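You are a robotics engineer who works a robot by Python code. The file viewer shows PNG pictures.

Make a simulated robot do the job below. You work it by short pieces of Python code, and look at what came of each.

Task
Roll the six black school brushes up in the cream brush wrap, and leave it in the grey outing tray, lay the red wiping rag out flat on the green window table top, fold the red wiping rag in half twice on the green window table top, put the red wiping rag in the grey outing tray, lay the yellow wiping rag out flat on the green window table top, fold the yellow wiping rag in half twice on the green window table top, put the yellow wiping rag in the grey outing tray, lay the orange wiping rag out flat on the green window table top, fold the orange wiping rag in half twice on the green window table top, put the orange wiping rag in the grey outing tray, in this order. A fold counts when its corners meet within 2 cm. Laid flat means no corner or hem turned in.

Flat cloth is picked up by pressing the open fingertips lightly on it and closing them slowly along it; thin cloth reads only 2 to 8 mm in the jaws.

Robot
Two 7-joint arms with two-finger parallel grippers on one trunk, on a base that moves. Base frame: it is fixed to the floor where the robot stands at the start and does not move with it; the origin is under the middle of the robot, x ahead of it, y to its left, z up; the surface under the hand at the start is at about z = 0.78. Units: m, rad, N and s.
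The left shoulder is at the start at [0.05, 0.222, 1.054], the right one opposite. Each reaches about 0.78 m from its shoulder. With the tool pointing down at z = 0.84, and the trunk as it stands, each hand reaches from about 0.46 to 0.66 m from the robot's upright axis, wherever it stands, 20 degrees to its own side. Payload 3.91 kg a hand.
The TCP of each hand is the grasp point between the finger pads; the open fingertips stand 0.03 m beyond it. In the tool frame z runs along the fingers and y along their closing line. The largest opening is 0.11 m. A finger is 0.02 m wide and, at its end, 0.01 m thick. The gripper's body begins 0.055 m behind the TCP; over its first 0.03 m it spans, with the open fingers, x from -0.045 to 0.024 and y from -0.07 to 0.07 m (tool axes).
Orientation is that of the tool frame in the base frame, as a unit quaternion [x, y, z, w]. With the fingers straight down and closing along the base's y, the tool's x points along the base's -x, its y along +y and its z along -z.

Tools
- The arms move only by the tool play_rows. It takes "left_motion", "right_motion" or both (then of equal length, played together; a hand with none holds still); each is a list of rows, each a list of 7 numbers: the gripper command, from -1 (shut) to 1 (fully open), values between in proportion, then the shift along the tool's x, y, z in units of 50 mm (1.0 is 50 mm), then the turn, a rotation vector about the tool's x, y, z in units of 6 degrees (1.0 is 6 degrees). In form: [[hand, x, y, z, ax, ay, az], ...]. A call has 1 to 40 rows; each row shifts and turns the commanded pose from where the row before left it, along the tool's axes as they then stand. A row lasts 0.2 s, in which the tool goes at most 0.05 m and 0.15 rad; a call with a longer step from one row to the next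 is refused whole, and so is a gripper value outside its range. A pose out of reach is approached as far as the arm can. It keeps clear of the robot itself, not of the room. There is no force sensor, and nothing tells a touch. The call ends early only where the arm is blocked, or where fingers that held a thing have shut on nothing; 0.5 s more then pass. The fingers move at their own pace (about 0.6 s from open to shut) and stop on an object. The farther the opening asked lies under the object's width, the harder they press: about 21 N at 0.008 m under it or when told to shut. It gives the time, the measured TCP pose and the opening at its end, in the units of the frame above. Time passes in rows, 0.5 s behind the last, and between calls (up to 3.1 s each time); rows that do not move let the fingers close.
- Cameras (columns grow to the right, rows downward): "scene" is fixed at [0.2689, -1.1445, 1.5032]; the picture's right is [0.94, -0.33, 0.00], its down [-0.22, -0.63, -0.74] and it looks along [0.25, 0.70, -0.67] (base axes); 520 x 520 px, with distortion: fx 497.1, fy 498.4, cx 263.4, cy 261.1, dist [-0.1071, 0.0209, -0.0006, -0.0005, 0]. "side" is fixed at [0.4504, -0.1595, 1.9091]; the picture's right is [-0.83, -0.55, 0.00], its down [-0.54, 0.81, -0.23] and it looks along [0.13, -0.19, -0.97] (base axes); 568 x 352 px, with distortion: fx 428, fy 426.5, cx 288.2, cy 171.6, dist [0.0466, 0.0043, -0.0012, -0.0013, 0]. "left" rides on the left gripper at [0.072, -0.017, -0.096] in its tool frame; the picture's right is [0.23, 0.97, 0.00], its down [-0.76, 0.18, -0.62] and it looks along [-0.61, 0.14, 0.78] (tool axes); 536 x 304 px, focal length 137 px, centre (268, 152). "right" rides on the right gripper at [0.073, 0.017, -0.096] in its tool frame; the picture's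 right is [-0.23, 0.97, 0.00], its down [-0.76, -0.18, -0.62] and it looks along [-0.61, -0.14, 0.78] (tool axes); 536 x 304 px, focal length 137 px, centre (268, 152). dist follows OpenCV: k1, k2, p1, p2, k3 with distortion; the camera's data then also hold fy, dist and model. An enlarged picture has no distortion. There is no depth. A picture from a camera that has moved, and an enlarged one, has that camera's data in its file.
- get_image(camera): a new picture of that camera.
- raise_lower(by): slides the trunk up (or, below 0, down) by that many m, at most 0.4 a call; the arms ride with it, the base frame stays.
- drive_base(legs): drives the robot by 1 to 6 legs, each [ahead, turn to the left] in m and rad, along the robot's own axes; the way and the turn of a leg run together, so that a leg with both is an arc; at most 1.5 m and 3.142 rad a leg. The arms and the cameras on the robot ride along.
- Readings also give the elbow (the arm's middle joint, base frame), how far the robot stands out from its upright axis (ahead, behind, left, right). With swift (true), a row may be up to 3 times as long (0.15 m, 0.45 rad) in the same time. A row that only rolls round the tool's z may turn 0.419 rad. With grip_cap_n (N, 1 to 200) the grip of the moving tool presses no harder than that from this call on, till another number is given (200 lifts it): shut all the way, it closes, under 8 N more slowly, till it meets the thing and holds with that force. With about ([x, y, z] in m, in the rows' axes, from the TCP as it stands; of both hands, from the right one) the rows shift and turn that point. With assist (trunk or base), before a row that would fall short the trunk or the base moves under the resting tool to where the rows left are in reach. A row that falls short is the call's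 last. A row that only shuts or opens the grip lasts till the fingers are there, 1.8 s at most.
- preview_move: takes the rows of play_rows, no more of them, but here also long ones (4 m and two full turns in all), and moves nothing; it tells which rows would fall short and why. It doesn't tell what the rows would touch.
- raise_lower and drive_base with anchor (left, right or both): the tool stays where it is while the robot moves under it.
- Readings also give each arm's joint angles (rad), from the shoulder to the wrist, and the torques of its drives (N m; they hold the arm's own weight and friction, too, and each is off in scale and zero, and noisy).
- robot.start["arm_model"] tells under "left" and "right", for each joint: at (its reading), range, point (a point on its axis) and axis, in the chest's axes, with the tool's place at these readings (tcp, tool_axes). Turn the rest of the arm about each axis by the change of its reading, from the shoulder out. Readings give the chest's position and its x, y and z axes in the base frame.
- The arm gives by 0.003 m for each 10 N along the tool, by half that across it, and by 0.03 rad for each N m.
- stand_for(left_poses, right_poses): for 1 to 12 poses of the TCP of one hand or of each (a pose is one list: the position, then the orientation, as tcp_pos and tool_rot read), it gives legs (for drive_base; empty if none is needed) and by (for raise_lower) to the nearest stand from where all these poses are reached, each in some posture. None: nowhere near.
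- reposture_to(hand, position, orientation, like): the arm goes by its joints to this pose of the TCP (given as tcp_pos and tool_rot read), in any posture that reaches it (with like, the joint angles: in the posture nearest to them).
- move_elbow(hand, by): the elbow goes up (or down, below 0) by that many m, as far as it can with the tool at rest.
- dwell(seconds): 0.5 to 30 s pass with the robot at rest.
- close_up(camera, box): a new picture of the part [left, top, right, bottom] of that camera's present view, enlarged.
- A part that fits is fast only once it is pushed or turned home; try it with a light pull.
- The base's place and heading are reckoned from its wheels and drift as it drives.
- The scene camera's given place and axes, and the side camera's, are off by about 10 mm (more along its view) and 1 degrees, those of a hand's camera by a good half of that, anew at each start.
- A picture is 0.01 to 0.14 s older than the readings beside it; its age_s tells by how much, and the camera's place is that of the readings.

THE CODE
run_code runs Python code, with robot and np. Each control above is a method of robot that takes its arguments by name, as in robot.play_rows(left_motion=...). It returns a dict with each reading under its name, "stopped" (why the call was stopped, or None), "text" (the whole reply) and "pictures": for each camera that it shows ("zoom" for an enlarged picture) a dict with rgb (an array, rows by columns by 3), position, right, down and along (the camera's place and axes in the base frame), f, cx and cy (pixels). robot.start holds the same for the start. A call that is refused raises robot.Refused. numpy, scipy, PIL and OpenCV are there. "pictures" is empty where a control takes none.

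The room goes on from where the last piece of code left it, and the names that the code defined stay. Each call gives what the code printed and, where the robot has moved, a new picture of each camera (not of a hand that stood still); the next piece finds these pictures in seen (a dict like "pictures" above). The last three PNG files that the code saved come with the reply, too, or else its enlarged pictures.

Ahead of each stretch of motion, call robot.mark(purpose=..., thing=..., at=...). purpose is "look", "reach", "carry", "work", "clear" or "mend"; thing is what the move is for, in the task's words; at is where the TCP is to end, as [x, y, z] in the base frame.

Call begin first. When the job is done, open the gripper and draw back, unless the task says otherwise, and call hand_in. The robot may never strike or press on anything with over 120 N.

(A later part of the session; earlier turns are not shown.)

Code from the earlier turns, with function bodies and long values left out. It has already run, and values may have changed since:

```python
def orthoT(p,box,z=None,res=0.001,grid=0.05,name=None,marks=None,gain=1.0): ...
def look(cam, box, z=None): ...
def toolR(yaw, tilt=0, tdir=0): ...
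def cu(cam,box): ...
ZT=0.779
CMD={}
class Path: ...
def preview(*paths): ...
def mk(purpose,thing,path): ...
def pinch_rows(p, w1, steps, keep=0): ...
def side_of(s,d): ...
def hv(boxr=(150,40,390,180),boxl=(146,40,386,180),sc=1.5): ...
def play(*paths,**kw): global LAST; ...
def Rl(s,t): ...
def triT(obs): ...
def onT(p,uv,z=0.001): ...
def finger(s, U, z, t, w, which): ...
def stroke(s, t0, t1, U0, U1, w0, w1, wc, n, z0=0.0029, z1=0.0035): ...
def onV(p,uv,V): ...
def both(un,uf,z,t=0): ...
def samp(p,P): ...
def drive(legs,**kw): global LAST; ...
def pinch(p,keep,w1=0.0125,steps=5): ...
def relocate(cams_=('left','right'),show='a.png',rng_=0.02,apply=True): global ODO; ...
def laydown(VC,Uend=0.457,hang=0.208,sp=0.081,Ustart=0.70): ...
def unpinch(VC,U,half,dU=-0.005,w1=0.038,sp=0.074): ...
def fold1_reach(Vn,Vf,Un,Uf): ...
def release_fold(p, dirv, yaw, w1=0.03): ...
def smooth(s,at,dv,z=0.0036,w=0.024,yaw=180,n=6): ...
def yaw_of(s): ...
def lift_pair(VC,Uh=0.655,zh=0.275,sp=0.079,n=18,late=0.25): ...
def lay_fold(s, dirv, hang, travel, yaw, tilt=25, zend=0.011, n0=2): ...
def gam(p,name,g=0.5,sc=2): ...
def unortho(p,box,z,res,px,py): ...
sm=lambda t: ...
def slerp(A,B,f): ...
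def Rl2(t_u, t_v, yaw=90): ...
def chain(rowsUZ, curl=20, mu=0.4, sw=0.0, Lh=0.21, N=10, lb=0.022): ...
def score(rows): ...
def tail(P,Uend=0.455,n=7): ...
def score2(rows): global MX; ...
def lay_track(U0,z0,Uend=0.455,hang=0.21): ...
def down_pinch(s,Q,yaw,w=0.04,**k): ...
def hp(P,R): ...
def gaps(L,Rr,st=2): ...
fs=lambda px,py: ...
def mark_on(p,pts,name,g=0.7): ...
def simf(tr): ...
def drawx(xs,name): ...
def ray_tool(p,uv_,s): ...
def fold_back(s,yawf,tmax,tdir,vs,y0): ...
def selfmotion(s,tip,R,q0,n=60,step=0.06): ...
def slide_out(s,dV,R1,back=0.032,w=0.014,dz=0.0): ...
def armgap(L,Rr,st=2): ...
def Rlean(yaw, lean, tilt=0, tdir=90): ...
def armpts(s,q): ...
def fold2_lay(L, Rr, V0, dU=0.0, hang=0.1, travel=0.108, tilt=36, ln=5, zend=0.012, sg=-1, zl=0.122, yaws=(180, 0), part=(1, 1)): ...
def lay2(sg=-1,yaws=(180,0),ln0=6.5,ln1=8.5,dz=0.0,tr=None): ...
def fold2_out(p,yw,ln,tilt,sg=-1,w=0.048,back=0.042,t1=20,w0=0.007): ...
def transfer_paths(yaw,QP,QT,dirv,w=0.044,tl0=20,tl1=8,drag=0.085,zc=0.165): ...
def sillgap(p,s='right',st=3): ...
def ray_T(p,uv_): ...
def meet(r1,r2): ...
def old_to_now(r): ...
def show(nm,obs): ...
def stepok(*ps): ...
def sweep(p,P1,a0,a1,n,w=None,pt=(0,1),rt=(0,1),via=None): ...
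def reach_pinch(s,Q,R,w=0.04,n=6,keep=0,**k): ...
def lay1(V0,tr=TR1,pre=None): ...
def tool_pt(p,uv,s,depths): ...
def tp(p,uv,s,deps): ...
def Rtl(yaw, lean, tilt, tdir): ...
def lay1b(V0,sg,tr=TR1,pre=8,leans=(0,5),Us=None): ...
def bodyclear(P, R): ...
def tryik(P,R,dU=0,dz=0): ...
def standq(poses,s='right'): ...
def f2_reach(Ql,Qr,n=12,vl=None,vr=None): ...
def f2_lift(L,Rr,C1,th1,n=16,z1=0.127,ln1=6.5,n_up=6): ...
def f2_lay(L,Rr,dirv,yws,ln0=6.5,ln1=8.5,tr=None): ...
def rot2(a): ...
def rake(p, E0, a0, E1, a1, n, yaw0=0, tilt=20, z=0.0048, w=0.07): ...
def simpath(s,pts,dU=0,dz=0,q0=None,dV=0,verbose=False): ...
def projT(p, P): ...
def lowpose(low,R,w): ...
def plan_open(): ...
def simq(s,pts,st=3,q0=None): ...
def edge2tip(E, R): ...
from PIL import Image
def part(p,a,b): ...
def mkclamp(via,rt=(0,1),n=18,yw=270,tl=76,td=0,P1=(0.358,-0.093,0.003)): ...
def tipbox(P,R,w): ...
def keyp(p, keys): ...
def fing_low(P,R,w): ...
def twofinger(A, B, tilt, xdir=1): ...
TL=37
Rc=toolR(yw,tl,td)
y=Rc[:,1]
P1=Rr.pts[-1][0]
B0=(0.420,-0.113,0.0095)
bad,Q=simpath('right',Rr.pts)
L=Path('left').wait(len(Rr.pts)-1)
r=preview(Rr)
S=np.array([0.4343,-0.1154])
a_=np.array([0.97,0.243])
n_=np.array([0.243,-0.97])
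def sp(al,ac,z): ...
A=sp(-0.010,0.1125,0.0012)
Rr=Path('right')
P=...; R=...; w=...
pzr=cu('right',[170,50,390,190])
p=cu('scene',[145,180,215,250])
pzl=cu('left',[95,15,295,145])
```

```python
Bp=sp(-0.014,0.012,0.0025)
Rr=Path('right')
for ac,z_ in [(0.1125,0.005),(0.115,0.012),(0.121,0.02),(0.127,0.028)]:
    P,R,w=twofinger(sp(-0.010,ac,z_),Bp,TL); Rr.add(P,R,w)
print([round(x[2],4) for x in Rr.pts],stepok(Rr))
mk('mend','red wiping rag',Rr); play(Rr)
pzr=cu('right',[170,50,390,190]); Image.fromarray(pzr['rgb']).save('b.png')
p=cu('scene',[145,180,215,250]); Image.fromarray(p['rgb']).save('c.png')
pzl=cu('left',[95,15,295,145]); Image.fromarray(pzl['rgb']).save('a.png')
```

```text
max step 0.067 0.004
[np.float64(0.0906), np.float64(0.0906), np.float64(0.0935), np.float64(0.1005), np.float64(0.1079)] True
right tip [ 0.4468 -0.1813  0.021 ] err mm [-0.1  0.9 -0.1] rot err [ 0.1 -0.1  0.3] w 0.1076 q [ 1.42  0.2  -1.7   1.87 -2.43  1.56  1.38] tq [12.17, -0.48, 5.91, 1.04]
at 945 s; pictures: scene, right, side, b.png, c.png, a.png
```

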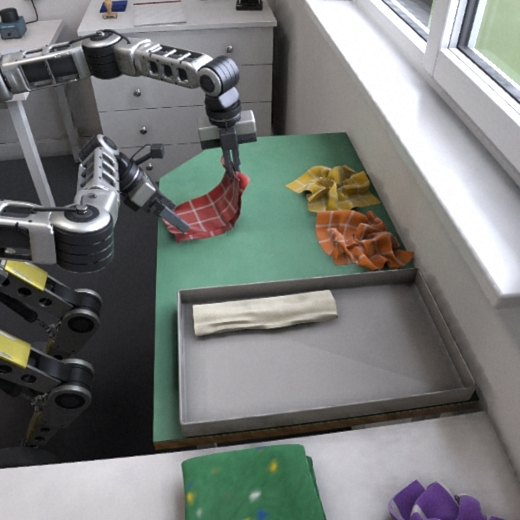

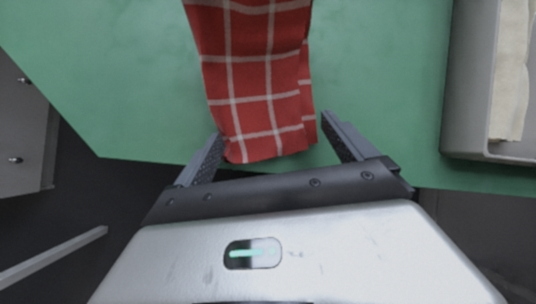

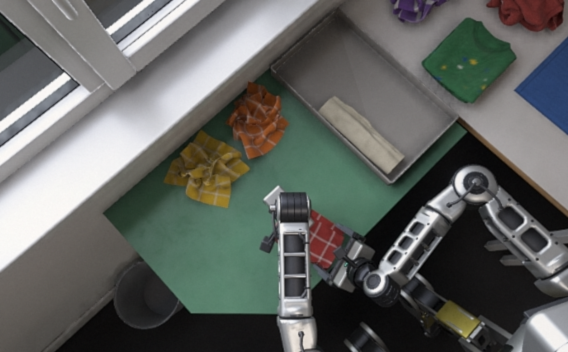

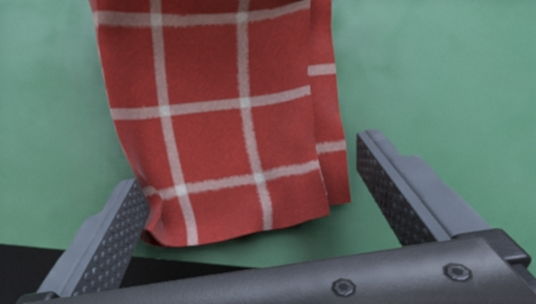

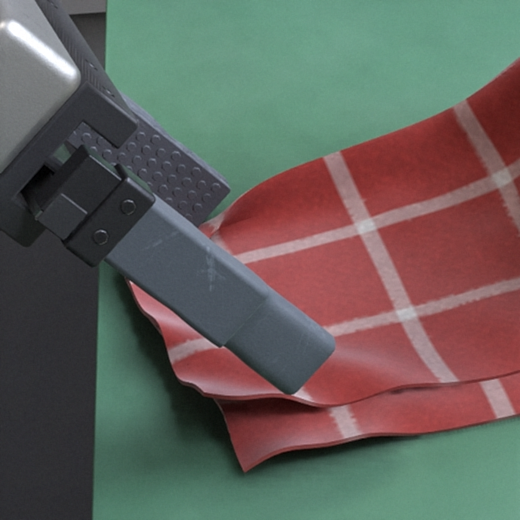

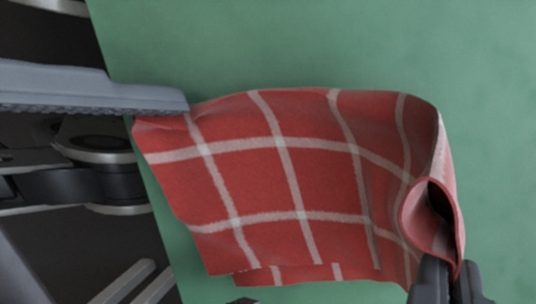

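```python
P,R,w=CMD['right']
Rr=Path('right').to(P+np.r_[-0.010*n_,0.006],R,w,n=2).to(P+np.r_[-0.014*n_,0.024],R,w,n=2)
mk('mend','red wiping rag',Rr); play(Rr)
pzr=cu('right',[170,50,390,190]); Image.fromarray(pzr['rgb']).save('b.png')
p=cu('scene',[145,180,215,250]); Image.fromarray(p['rgb']).save('c.png')
pzl=cu('left',[95,15,295,145]); Image.fromarray(pzl['rgb']).save('a.png')
```

```text
right tip [ 0.4429 -0.1683  0.0444] err mm [-0.6  0.4 -0.7] rot err [0.1 0.  0.2] w 0.1076 q [ 1.47  0.16 -1.66  1.86 -2.37  1.6   1.38] tq [12.7, 0.21, 6.46, 1.27]
at 946 s; pictures: scene, right, side, b.png, c.png, a.png
```

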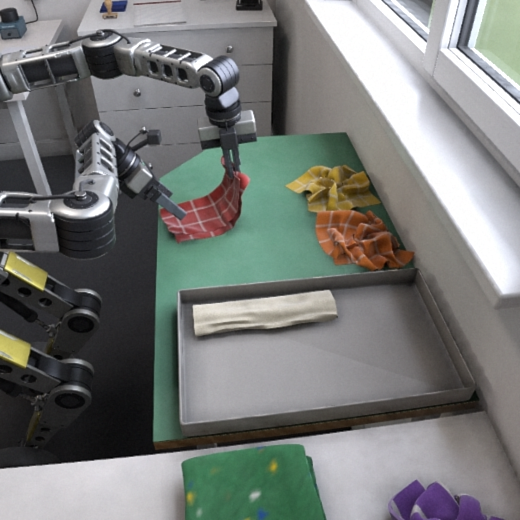

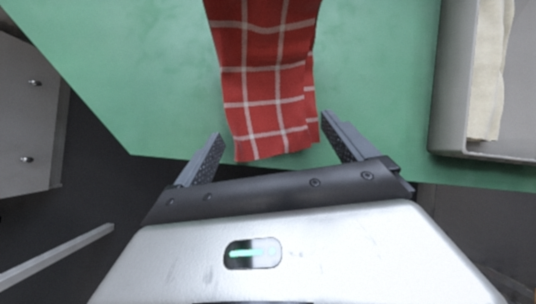

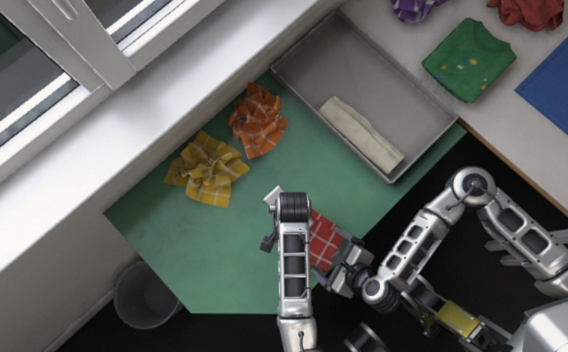

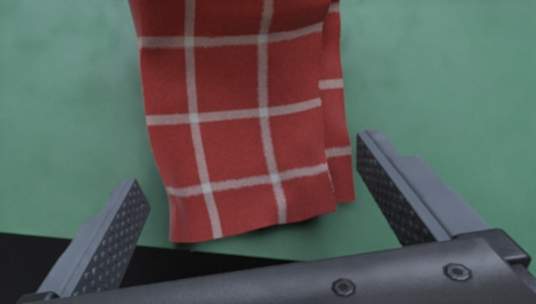

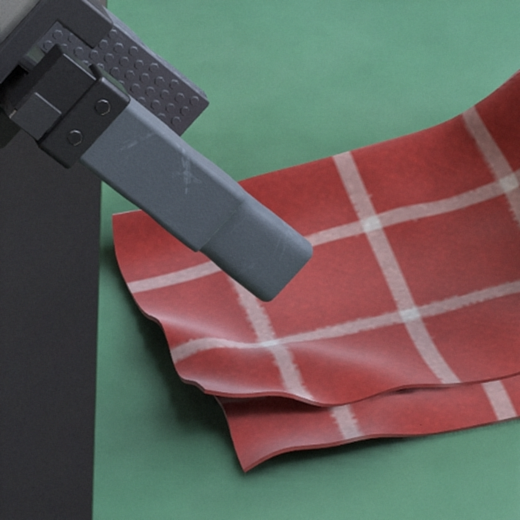

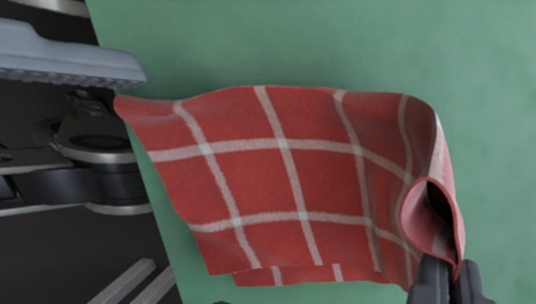

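```python
print('c3',triT([(pzl,(210,275)),(pzr,(336,209)),(p,(196,381))]))
print('c4',triT([(pzl,(238,286)),(pzr,(354,202)),(p,(245,473))]))
print('spine end',triT([(pzl,(114,98)),(pzr,(170,241)),(p,(112,215))]))
print('spine s1',triT([(pzl,(176,104)),(pzr,(167,191))]))
print('spine s2',triT([(pzl,(258,87)),(pzr,(146,122)),(p,(343,154))]))
print('x11',triT([(pzl,(205,148)),(pzr,(207,188))]))
print('x21',triT([(pzl,(282,143)),(pzr,(194,117)),(p,(371,224))]))
print('top s1',triT([(pzl,(254,267)),(pzr,(327,167)),(p,(304,402))]))
print('bot s1',triT([(pzl,(278,286)),(pzr,(351,150)),(p,(351,439))]))
print('top s2',triT([(pzl,(318,264)),(pzr,(321,101)),(p,(450,382))]))
print('bot s2',triT([(pzl,(339,281)),(pzr,(343,84)),(p,(507,419))]))
pa=cu('right',[222,95,272,170]); Image.fromarray(pa['rgb']).save('a.png')
pb=cu('left',[130,40,210,85]); Image.fromarray(pb['rgb']).save('b.png')
```

```text
c3 (array([ 0.4314, -0.2248,  0.0219]), array([0.001 , 0.0015, 0.0013]))
c4 (array([ 0.4407, -0.2444,  0.003 ]), array([0.0007, 0.0006, 0.0011]))
spine end (array([ 0.4024, -0.1292,  0.0115]), array([0.0013, 0.0007, 0.0007]))
spine s1 (array([ 0.4319, -0.1246,  0.0155]), array([0.0009, 0.0009]))
spine s2 (array([ 0.4722, -0.108 ,  0.0126]), array([0.0017, 0.0002, 0.0018]))
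x11 (array([ 0.4372, -0.1468,  0.0055]), array([0.0013, 0.0013]))
x21 (array([ 0.4804, -0.1346,  0.0051]), array([0.0019, 0.001 , 0.001 ]))
top s1 (array([ 0.4583, -0.2213,  0.0092]), array([0.0027, 0.0014, 0.0015]))
bot s1 (array([ 0.4719, -0.237 ,  0.0069]), array([0.0017, 0.0011, 0.0009]))
top s2 (array([ 0.5011, -0.2137,  0.0055]), array([0.0021, 0.0014, 0.001 ]))
bot s2 (array([ 0.5164, -0.2285,  0.002 ]), array([0.0019, 0.0009, 0.0012]))
at 946 s; pictures: a.png, b.png
```

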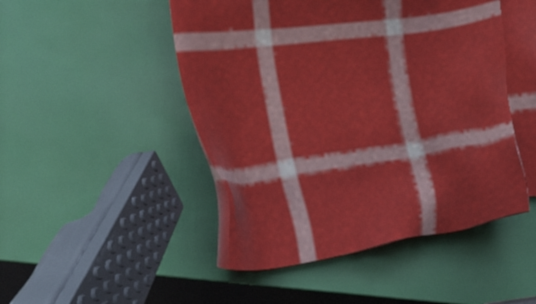

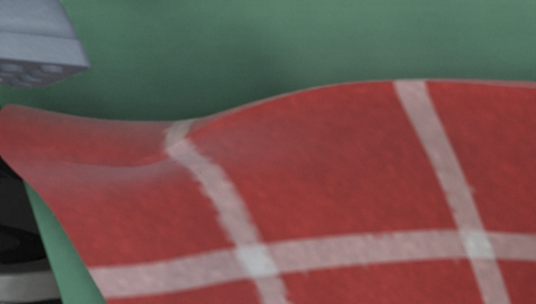

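```python
print('T s1',triT([(pa,(231,177)),(pb,(174,146))]))
print('B s1',triT([(pa,(215,173)),(pb,(185,121))]))
print('x11',triT([(pa,(287,169)),(pb,(255,260))]))
print('end T',triT([(pa,(232,270)),(pb,(15,160))]))
print('end B',triT([(pa,(219,266)),(pb,(4,106))]))
print('s2',triT([(pa,(175,42)),(pb,(411,81))]))
```

```text
T s1 (array([ 0.4311, -0.1286,  0.0128]), array([0.0023, 0.0023]))
B s1 (array([ 0.4324, -0.1238,  0.0108]), array([0.0014, 0.0014]))
x11 (array([ 0.4371, -0.1468,  0.0059]), array([0.001, 0.001]))
end T (array([ 0.403 , -0.1345,  0.0136]), array([0.0005, 0.0005]))
end B (array([ 0.4025, -0.1283,  0.0094]), array([0.0012, 0.0012]))
s2 (array([ 0.4722, -0.1079,  0.014 ]), array([0.001, 0.001]))
at 946 s; pictures: none, as the robot has not moved
```

```python
O=np.array([0.419,-0.183]); ax=np.array([np.cos(np.radians(14)),np.sin(np.radians(14))])
def ak(row,s,z,tilt,yaw=104,dv=0):
    q=O+s*ax+dv*np.array([-ax[1],ax[0]]); return (row,q[0],q[1],z,yaw,tilt,14,0)
L=Path('left').wait(4)
keyp(L,[(0,0.572,-0.15,0.102,90,6,0,0),ak(3,0.145,0.113,10,98),ak(5,0.12,0.115,16,103),ak(7,0.088,0.105,25),ak(9,0.063,0.087,34),ak(11,0.045,0.066,43),ak(14,0.03,0.045,52)])
Rr=Path('right')
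Rr.to(np.array([0.395,-0.335,0.095]),toolR(10,55,65),0.035,n=11,via=[np.array([0.40,-0.25,0.09])])
Rr.wait(len(L.pts)-len(Rr.pts))
print(stepok(L,Rr)); print(simpath('left',L.pts)[0],simpath('right',Rr.pts)[0]); armgap(L,Rr,2)
r=preview(L,Rr); print(r['text'][:100])
```

```text
max step 0.088 0.023
True
[] []
(0, 49, (0.2)) (2, 60, (0.2)) (4, 78, (0.23)) (6, 107, (0.23)) (8, 142, (0.23)) (10, 142, (0.22)) (12, 137, (0.21)) (14, 120, (0.17)) (16, 107, (0.22)) (18, 94, (0.18))
[ 1.72  0.13 -2.02  1.98  0.76 -1.64  0.65] [ 1.21  1.31 -1.36  2.21 -1.4   0.59  0.55]
18 rows: every row is in reach
every row is in reach
at 946 s; pictures: scene, side
```

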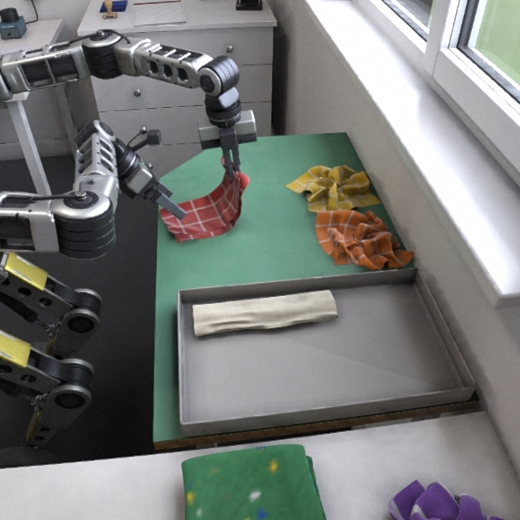

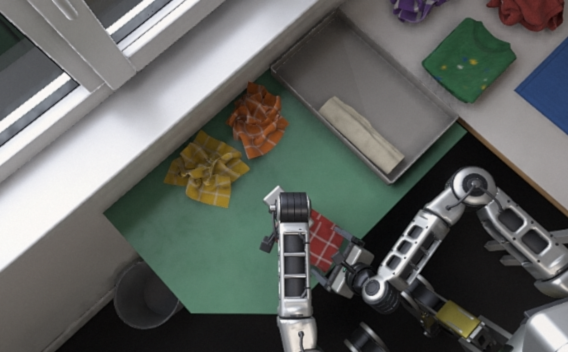

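```python
mk('work','red wiping rag',L); play(L,Rr)
p=cu('scene',[140,170,240,270]); Image.fromarray(p['rgb']).save('c.png')
pzr=cu('right',[190,30,350,150]); Image.fromarray(pzr['rgb']).save('b.png')
pzl=cu('left',[190,40,370,170]); Image.fromarray(pzl['rgb']).save('a.png')
```

```text
left tip [ 0.4484 -0.1755  0.0439] err mm [ 0.3  0.2 -1.1] rot err [-0.  -0.2 -0.2] w 0.0034 q [ 1.71  0.14 -2.02  1.99  0.75 -1.64  0.64] tq [10.8, 0.28, 5.1, 0.09]
right tip [ 0.3954 -0.3348  0.0948] err mm [ 0.4  0.2 -0.2] rot err [0.2 0.  0. ] w 0.0347 q [ 1.16  1.31 -1.32  2.21 -1.4   0.6   0.55] tq [7.54, 2.68, 6.11, 1.42]
at 951 s; pictures: scene, right, left, side, c.png, b.png, a.png
```

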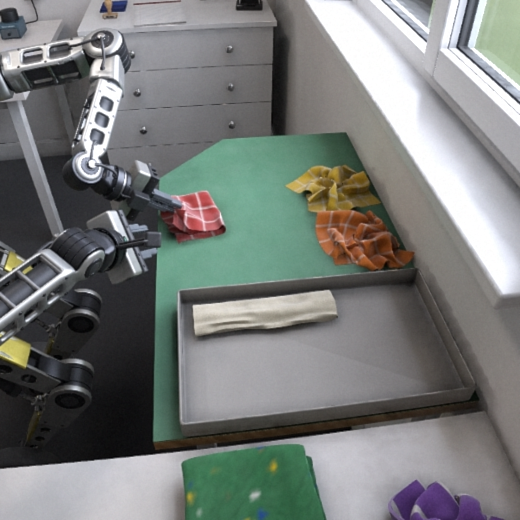

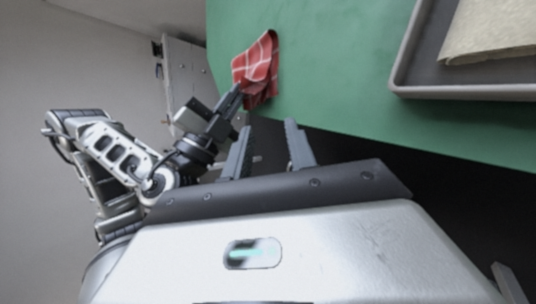

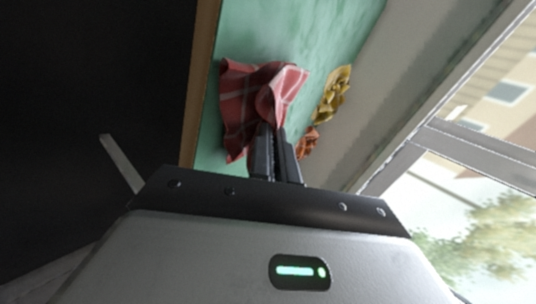

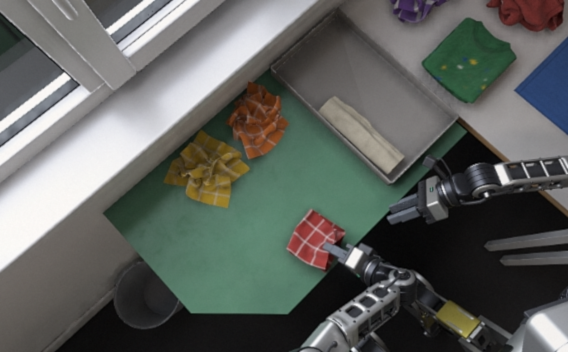

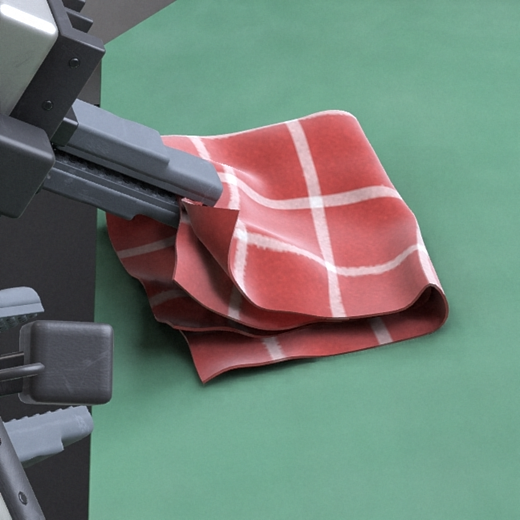

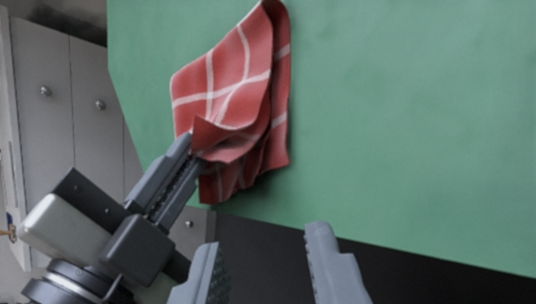

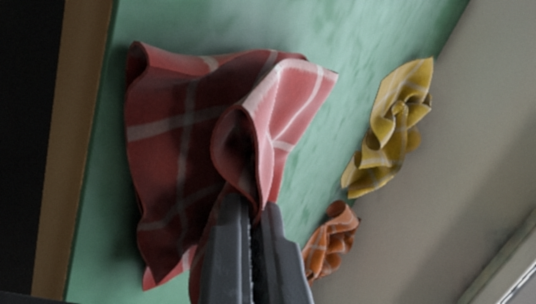

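```python
print('c1',triT([(pzr,(195,116)),(p,(239,210))]))
print('c2',triT([(pzr,(228,163)),(p,(173,279))]))
print('c4',triT([(pzr,(288,165)),(p,(204,384))]))
print('c3',triT([(pzl,(145,290)),(p,(157,318))]))
print('lower spine end',triT([(pzl,(131,45)),(pzr,(199,201))]))
pa=cu('right',[238,68,282,116]); Image.fromarray(pa['rgb']).save('a.png')
ps=look('side',(0.38,0.58,-0.27,-0.07))
orthoT(ps,(0.38,0.58,-0.27,-0.07),z=ZT+0.015,res=0.0004,grid=0.02,name='b.png')
```

```text
c1 (array([ 0.4644, -0.2099,  0.0647]), array([0.0009, 0.0009]))
c2 (array([ 0.4368, -0.2352,  0.052 ]), array([0.0008, 0.0008]))
c4 (array([ 0.4432, -0.2312, -0.0074]), array([0.0012, 0.0012]))
c3 (array([ 0.425 , -0.225 ,  0.0209]), array([0.0029, 0.0029]))
lower spine end (array([ 0.4019, -0.1284,  0.0079]), array([0.0048, 0.0048]))
at 951 s; pictures: a.png, b.png
```

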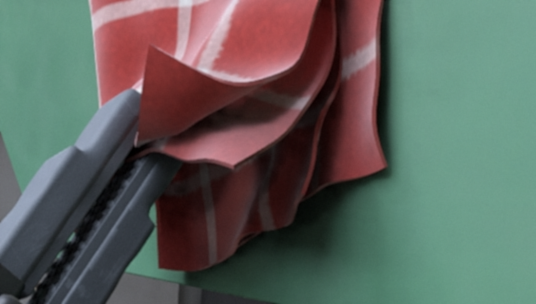

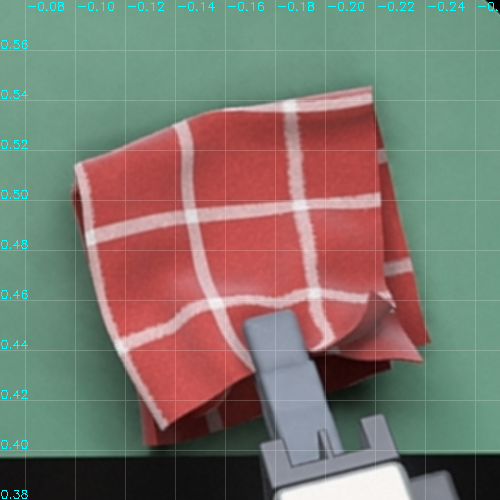

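```python
L=Path('left')
keyp(L,[(0,)+tuple(CMD['left'][0])+(104,52,14,0),(4,0.4425,-0.1745,0.0185,104,64,14,0)])
print(stepok(L),simpath('left',L.pts)[0],bodyclear(*L.pts[-1][:2]))
mk('work','red wiping rag',L); play(L)
p=cu('scene',[150,180,230,260]); Image.fromarray(p['rgb']).save('c.png')
pa=cu('right',[232,55,292,115]); Image.fromarray(pa['rgb']).save('a.png')
ps=look('side',(0.38,0.58,-0.27,-0.07))
orthoT(ps,(0.38,0.58,-0.27,-0.07),z=ZT+0.012,res=0.0004,grid=0.02,name='b.png')
```

```text
max step 0.052 0.008
True [] 0.04000479580400966
left tip [ 0.4429 -0.1746  0.0178] err mm [ 0.4 -0.1 -0.7] rot err [-0.1 -0.3 -0.3] w 0.0034 q [ 1.61  0.02 -2.18  1.96  0.52 -1.79  0.82] tq [10.29, 0.9, 4.14, 0.19]
at 952 s; pictures: scene, left, side, c.png, a.png, b.png
```

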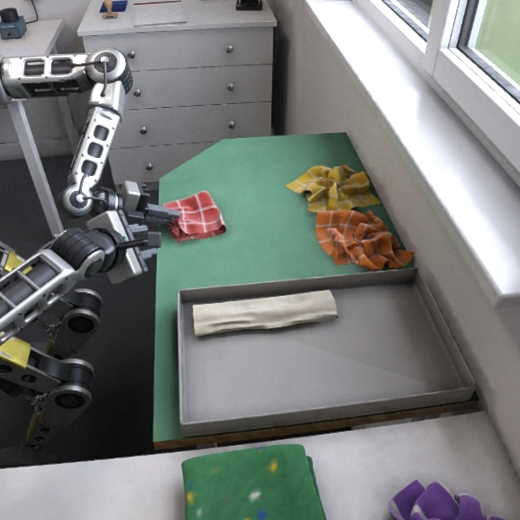

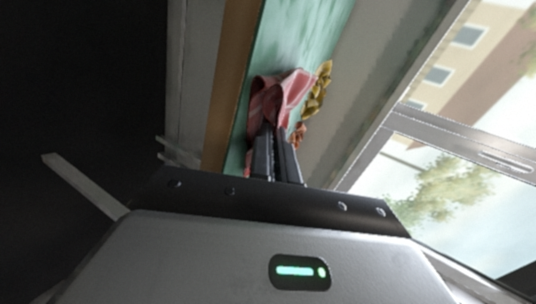

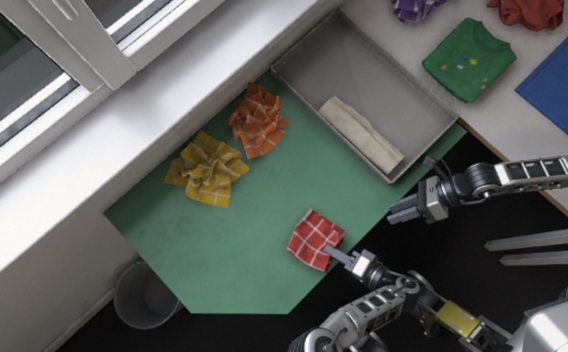

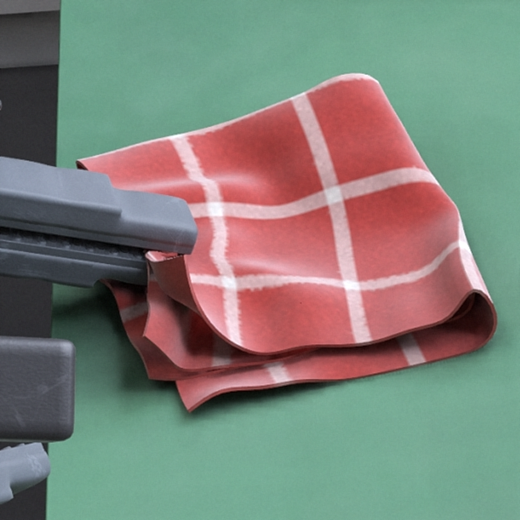

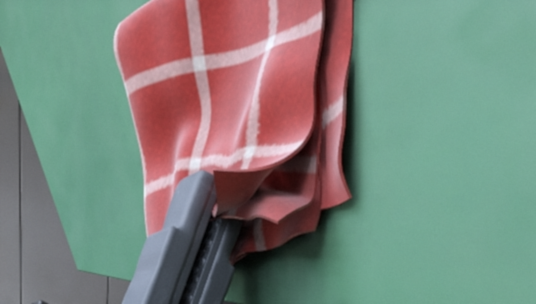

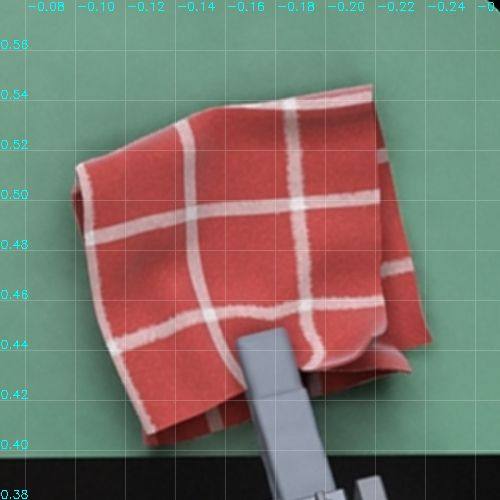

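```python
P,R,w=CMD['left']; yv=R[:,1]; up=yv if yv[2]>0 else -yv
L=Path('left').add(P+0.006*up,R,0.016).add(P+0.008*up,R,0.020)
P1=P+0.008*up; a3=np.r_[ax,0]
L.to(P1-0.03*a3+np.array([0,0,0.003]),toolR(104,60,14),0.022,n=4)
L.to(P1-0.05*a3+np.array([0,0.012,0.03]),toolR(102,58,10),0.03,n=3)
print(stepok(L),simpath('left',L.pts)[0])
mk('clear','red wiping rag',L); play(L)
p=cu('scene',[150,180,230,260]); Image.fromarray(p['rgb']).save('c.png')
pa=cu('right',[232,55,292,115]); Image.fromarray(pa['rgb']).save('a.png')
ps=look('side',(0.38,0.58,-0.27,-0.07))
orthoT(ps,(0.38,0.58,-0.27,-0.07),z=ZT+0.012,res=0.0004,grid=0.02,name='b.png')
```

```text
max step 0.029 0.015
True []
left tip [ 0.397  -0.1733  0.0548] err mm [-0.4  0.5 -0.8] rot err [ 0.  -0.1 -0.2] w 0.0304 q [ 1.69  0.1  -2.05  2.19  0.65 -1.83  0.81] tq [9.92, 0.09, 4.29, 0.4]
at 954 s; pictures: scene, left, side, c.png, a.png, b.png
```

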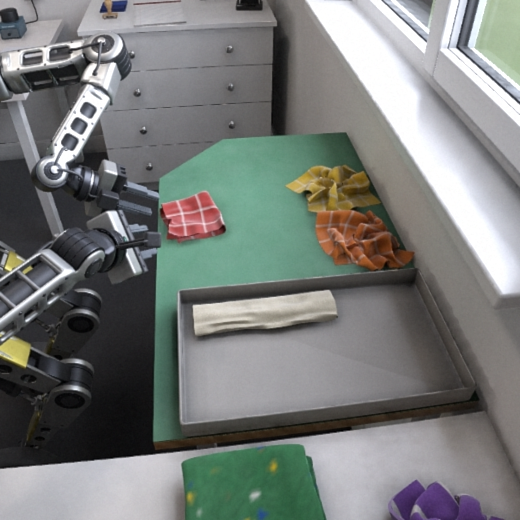

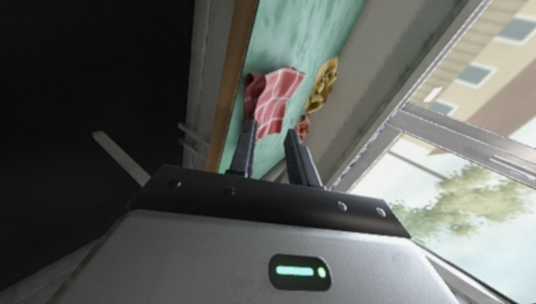

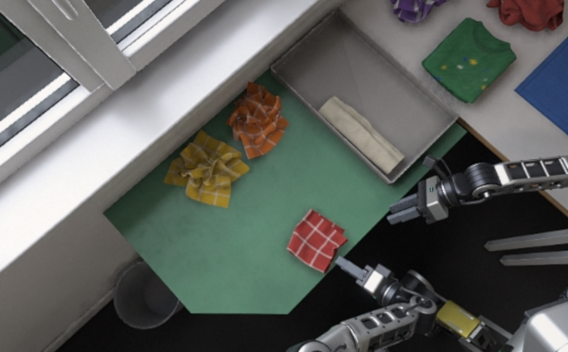

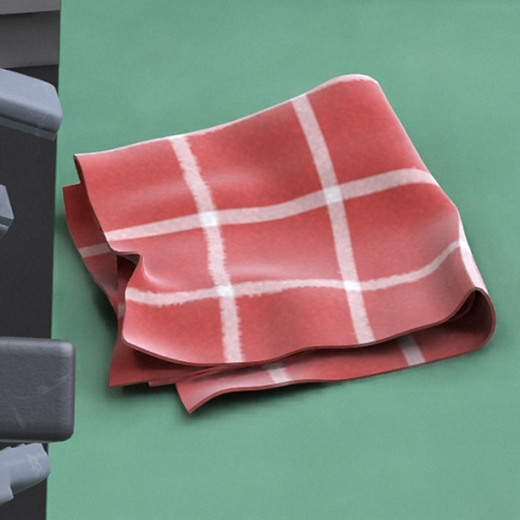

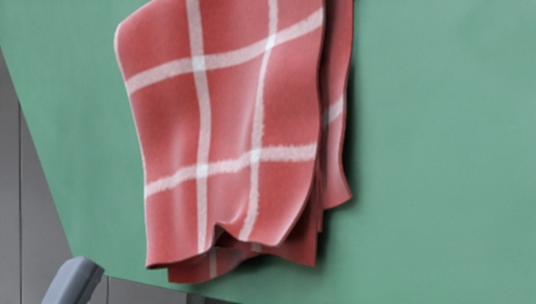

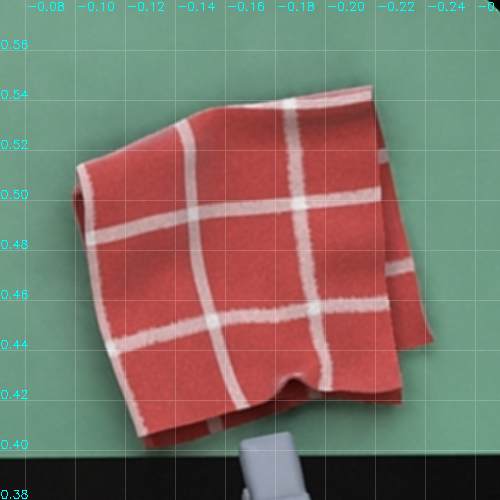

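```python
nx=np.array([ax[1],-ax[0]])   # across, from spine to open edge
S0=np.array([0.402,-0.128])
def pk(s,c,z): return np.r_[S0+s*ax+c*nx,z]
RL=toolR(104,22,-76); EL=pk(0.058,0.036,0.0047); PL=edge2tip(EL,RL); print(PL, fing_low(PL,RL,0.058))
RR=toolR(-76,0,0); ER=np.array([0.468,-0.2385,0.0008])
L=Path('left'); sweep(L,PL+np.array([0,0,0.035]),(102,58,10),(104,22,-76),13,w=0.058,via=np.array([0.42,-0.15,0.075]))
L.to(PL,RL,0.058,n=4)
Rr=Path('right'); sweep(Rr,ER+np.array([0,-0.002,0.03]),(10,55,65),(-76,0,65),14,w=0.0,via=np.array([0.44,-0.30,0.08]))
Rr.to(ER+np.array([0,0,0.012]),RR,0.0,n=3)
print(stepok(L,Rr)); b1,Q1=simpath('left',L.pts); b2,Q2=simpath('right',Rr.pts); print(b1,b2); armgap(L,Rr,2)
print([np.round(min(f[1] for f in fing_low(*x)),3) for x in L.pts])
```

```text
[ 0.4573 -0.1513  0.0047] [(array([ 0.4221, -0.1505,  0.001 ]), np.float64(0.0009539340658408823)), (array([ 0.488 , -0.1341,  0.001 ]), np.float64(0.0009539340658408775))]
max step 0.155 0.016
False
[] []
(0, 121, (0.14)) (2, 128, (0.16)) (4, 133, (0.15)) (6, 122, (0.15)) (8, 102, (0.16)) (10, 70, (0.14)) (12, 41, (0.14)) (14, 30, (0.13)) (16, 27, (0.11)) (17, 26, (0.1))
[ 1.73  0.55 -2.01  1.67  1.81 -0.85 -0.34] [ 1.49  0.27 -1.58  1.38 -1.64  1.52  2.45]
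[np.float64(0.034), np.float64(0.035), np.float64(0.036), np.float64(0.037), np.float64(0.039), np.float64(0.041), np.float64(0.042), np.float64(0.042), np.float64(0.042), np.float64(0.041), np.float64(0.039), np.float64(0.038), np.float64(0.037), np.float64(0.036), np.float64(0.029), np.float64(0.018), np.float64(0.008), np.float64(0.001)]
at 954 s; pictures: none, as the robot has not moved
```

```python
def lowtip(E,R,w):
    f=fing_low(np.zeros(3),R,w); m=(f[0][0]+f[1][0])/2; return np.array(E)-m
RL=toolR(104,30,-76); EL=pk(0.058,0.033,0.0045); PL=lowtip(EL,RL,0.058); print(PL, fing_low(PL,RL,0.058))
L=Path('left'); sweep(L,PL+np.array([0,0,0.035]),(102,58,10),(104,30,-76),15,w=0.058,via=np.array([0.42,-0.15,0.075]))
L.to(PL,RL,0.058,n=4)
Rr=Path('right'); sweep(Rr,ER+np.array([0,-0.002,0.03]),(10,55,65),(-76,0,65),16,w=0.0,via=np.array([0.44,-0.30,0.08]))
Rr.to(ER+np.array([0,0,0.012]),RR,0.0,n=3)
print(stepok(L,Rr)); b1,Q1=simpath('left',L.pts); b2,Q2=simpath('right',Rr.pts); print(b1,b2); armgap(L,Rr,2)
r=preview(L,Rr); print(r['text'][:100])
```

```text
[ 0.4684 -0.1544  0.0095] [(array([ 0.4333, -0.1542,  0.0045]), np.float64(0.004500000000000001)), (array([ 0.4993, -0.1378,  0.0045]), np.float64(0.004499999999999997))]
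max step 0.136 0.014
True
[] []
(0, 121, (0.14)) (2, 126, (0.15)) (4, 135, (0.14)) (6, 129, (0.15)) (8, 116, (0.15)) (10, 98, (0.15)) (12, 69, (0.15)) (14, 45, (0.14)) (16, 36, (0.14)) (18, 36, (0.11)) (19, 35, (0.11))
[ 1.74  0.59 -2.05  1.66  1.94 -0.7  -0.48] [ 1.49  0.27 -1.58  1.38 -1.64  1.52  2.45]
19 rows: every row is in reach
every row is in reach
at 954 s; pictures: scene, side
```

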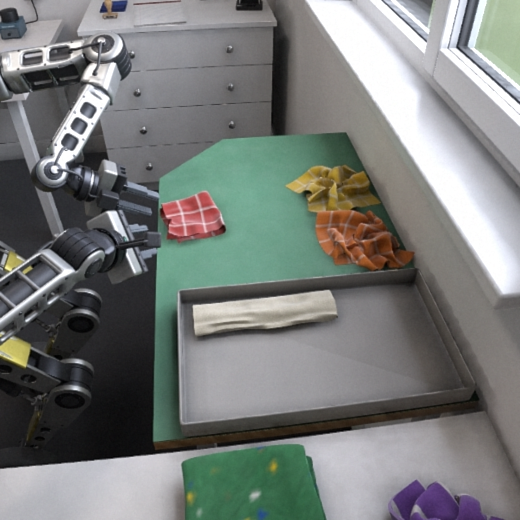

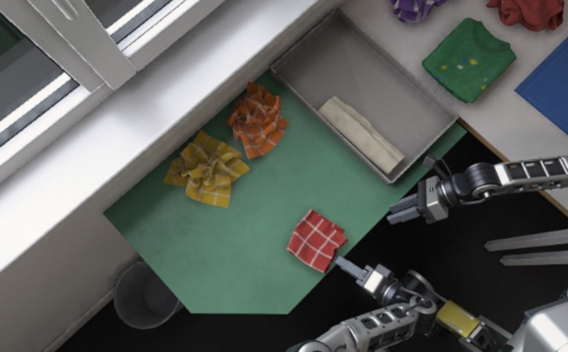

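```python
mk('mend','red wiping rag',Rr); play(L,Rr)
p=cu('scene',[150,180,230,260]); Image.fromarray(p['rgb']).save('c.png')
pa=cu('right',[190,70,370,190]); Image.fromarray(pa['rgb']).save('a.png')
pb=cu('left',[170,70,370,190]); Image.fromarray(pb['rgb']).save('b.png')
```

```text
left tip [ 0.4688 -0.1551  0.0097] err mm [ 0.4 -0.7  0.2] rot err [-0.1 -0.2 -0.1] w 0.0567 q [ 1.73  0.6  -2.04  1.66  1.93 -0.7  -0.48] tq [11.15, 0.41, 4.85, -0.5]
right tip [ 0.4682 -0.2375  0.0119] err mm [ 0.2  1.  -0.9] rot err [0.4 0.2 0.3] w 0.0 q [ 1.5   0.27 -1.6   1.37 -1.63  1.5   2.44] tq [14.54, -0.06, 6.06, 0.63]
at 958 s; pictures: scene, right, left, side, c.png, a.png, b.png
```

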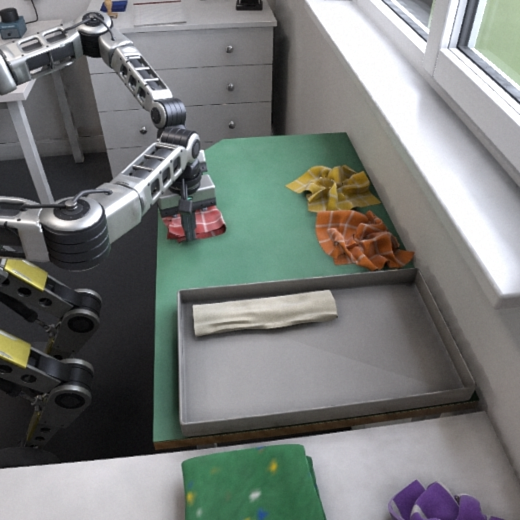

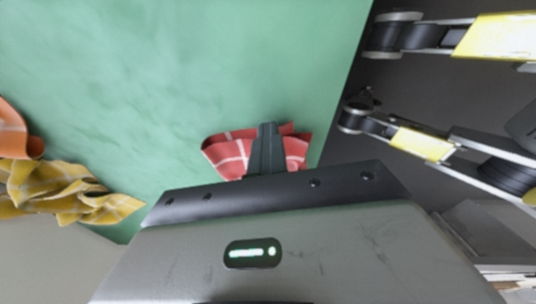

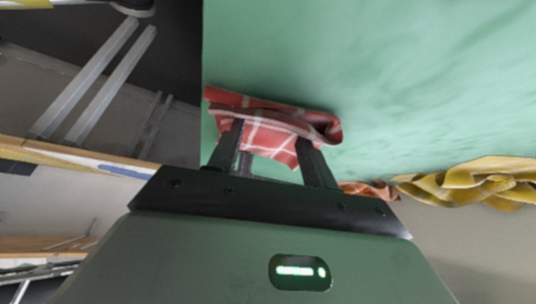

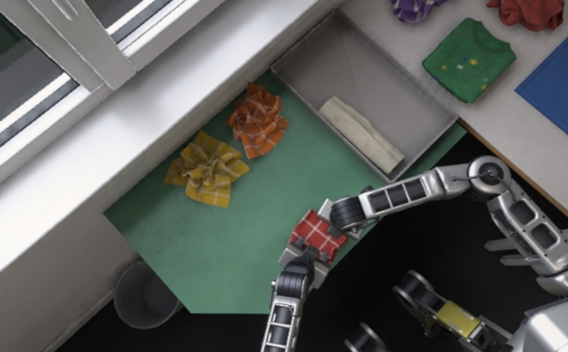

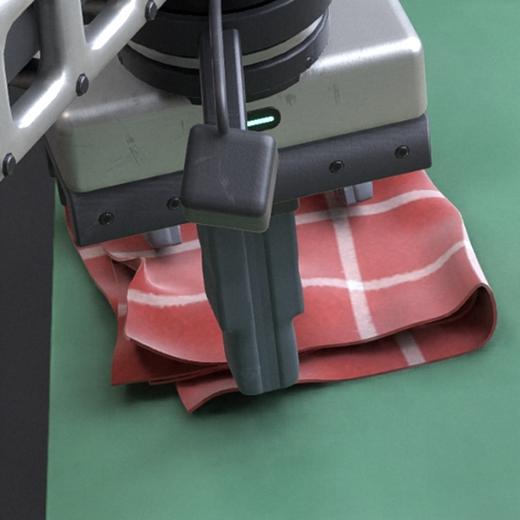

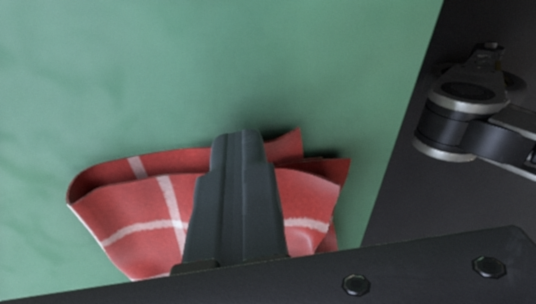

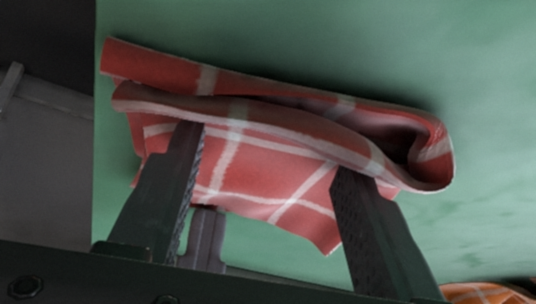

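```python
E0=np.array([0.468,-0.239,0.0003])
Rr=Path('right').to(E0,RR,0.0,n=3).wait(1).to(E0+np.array([-0.019,-0.002,0]),RR,0.0,n=5).wait(1)
mk('mend','red wiping rag',Rr); play(Rr)
p=cu('scene',[150,180,230,260]); Image.fromarray(p['rgb']).save('c.png')
pa=cu('right',[190,90,340,190]); Image.fromarray(pa['rgb']).save('a.png')
```

```text
right tip [ 0.4504 -0.2401  0.0026] err mm [1.4 0.9 2.3] rot err [ 0.5 -0.2  0.1] w 0.0 q [ 1.48  0.31 -1.61  1.47 -1.65  1.48  2.5 ] tq [11.54, 0.6, 4.56, 0.85]
at 961 s; pictures: scene, right, side, c.png, a.png
```

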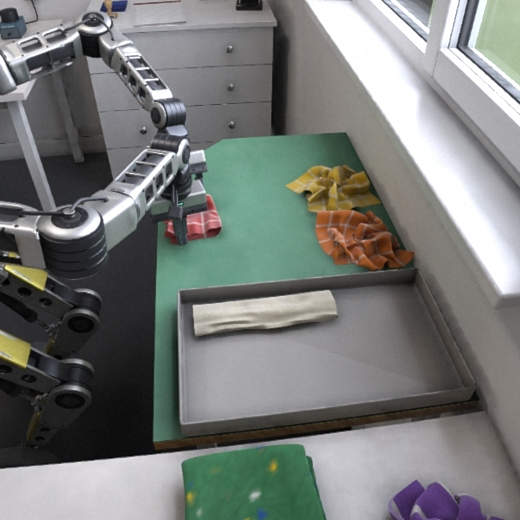

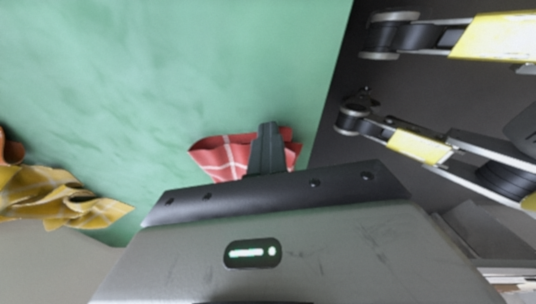

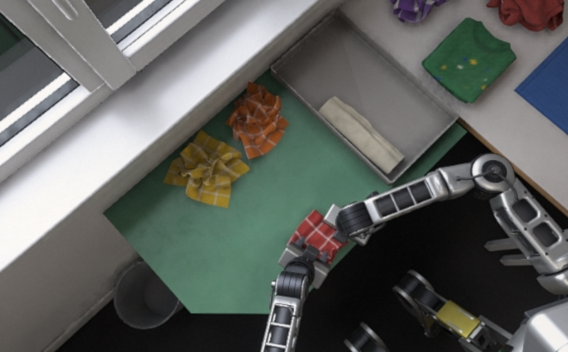

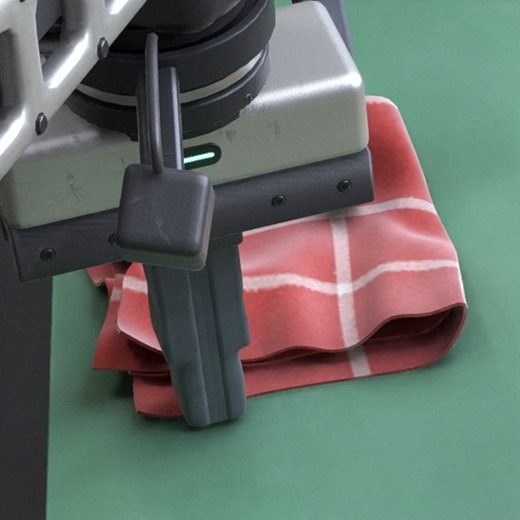

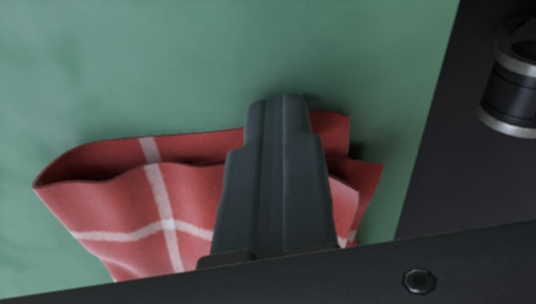

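```python
E1=E0+np.array([-0.024,-0.002,0])
Rr=Path('right').to(E1,RR,0.0,n=2).wait(1).to(E1+np.array([0,-0.002,0.02]),RR,0.0,n=3)
sweep(Rr,np.array([0.385,-0.32,0.07]),(-76,0,55),(-40,45,55),10,w=0.035,via=np.array([0.43,-0.29,0.06]))
print(stepok(Rr),simpath('right',Rr.pts)[0])
mk('mend','red wiping rag',Rr); play(Rr)
p=cu('scene',[150,180,230,260]); Image.fromarray(p['rgb']).save('c.png')
pa=cu('right',[220,40,320,130]); Image.fromarray(pa['rgb']).save('a.png')
ps=look('side',(0.38,0.58,-0.27,-0.07))
orthoT(ps,(0.38,0.58,-0.27,-0.07),z=ZT+0.008,res=0.0004,grid=0.02,name='b.png')
```

```text
max step 0.123 0.018
True []
right tip [ 0.3857 -0.3197  0.0697] err mm [ 0.7  0.3 -0.3] rot err [ 0.1 -0.3 -0.1] w 0.0341 q [ 1.31  1.2  -1.48  2.33 -1.94  0.75  1.93] tq [8.02, 0.97, 5.79, 1.46]
at 964 s; pictures: scene, right, side, c.png, a.png, b.png
```

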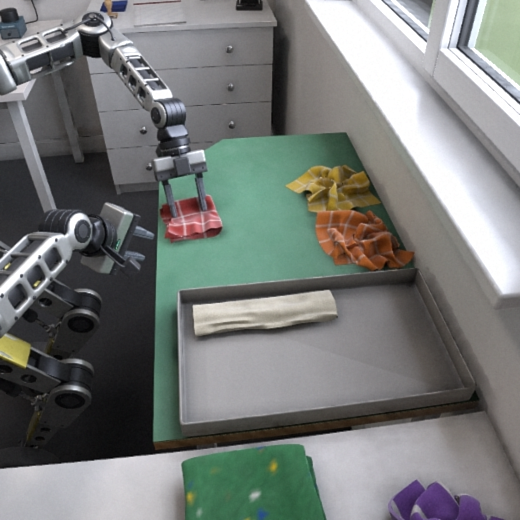

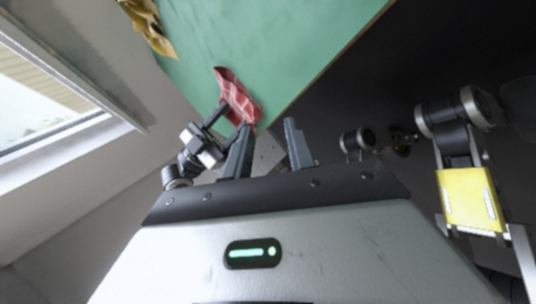

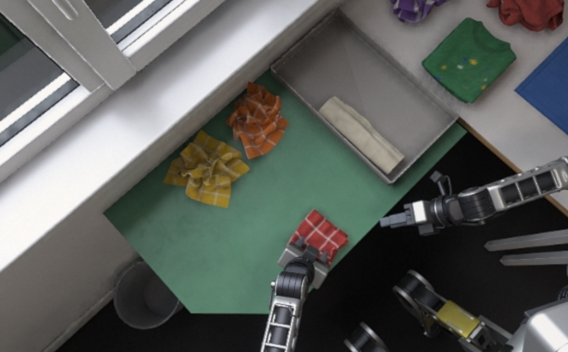

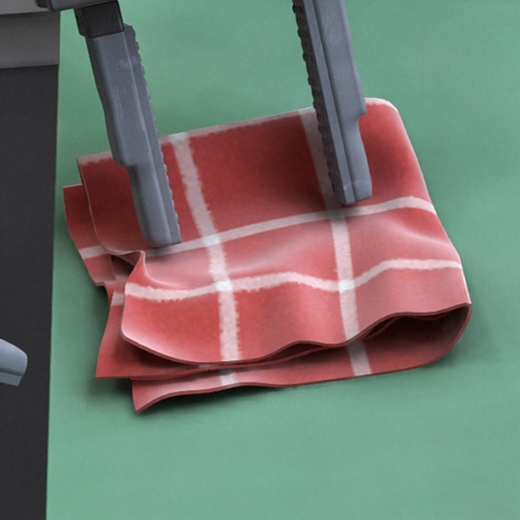

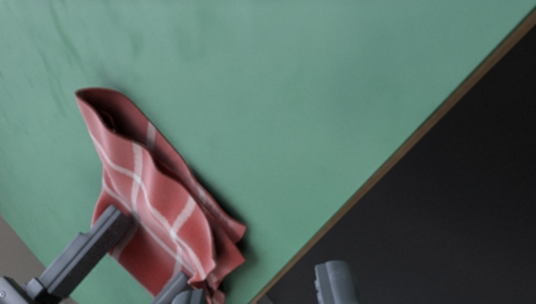

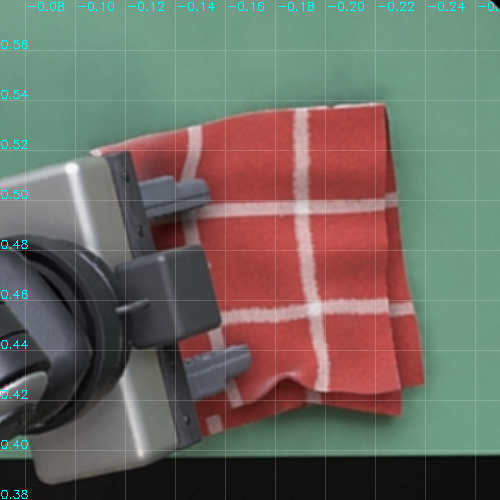

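```python
p2=cu('scene',[160,222,184,246]); Image.fromarray(p2['rgb']).save('a.png')
s2=look('side',(0.405,0.445,-0.255,-0.215)); Image.fromarray(s2['rgb']).save('b.png')
r2=cu('right',[250,100,275,125]); Image.fromarray(r2['rgb']).save('c.png')
```

```text
at 964 s; pictures: a.png, b.png, c.png
```

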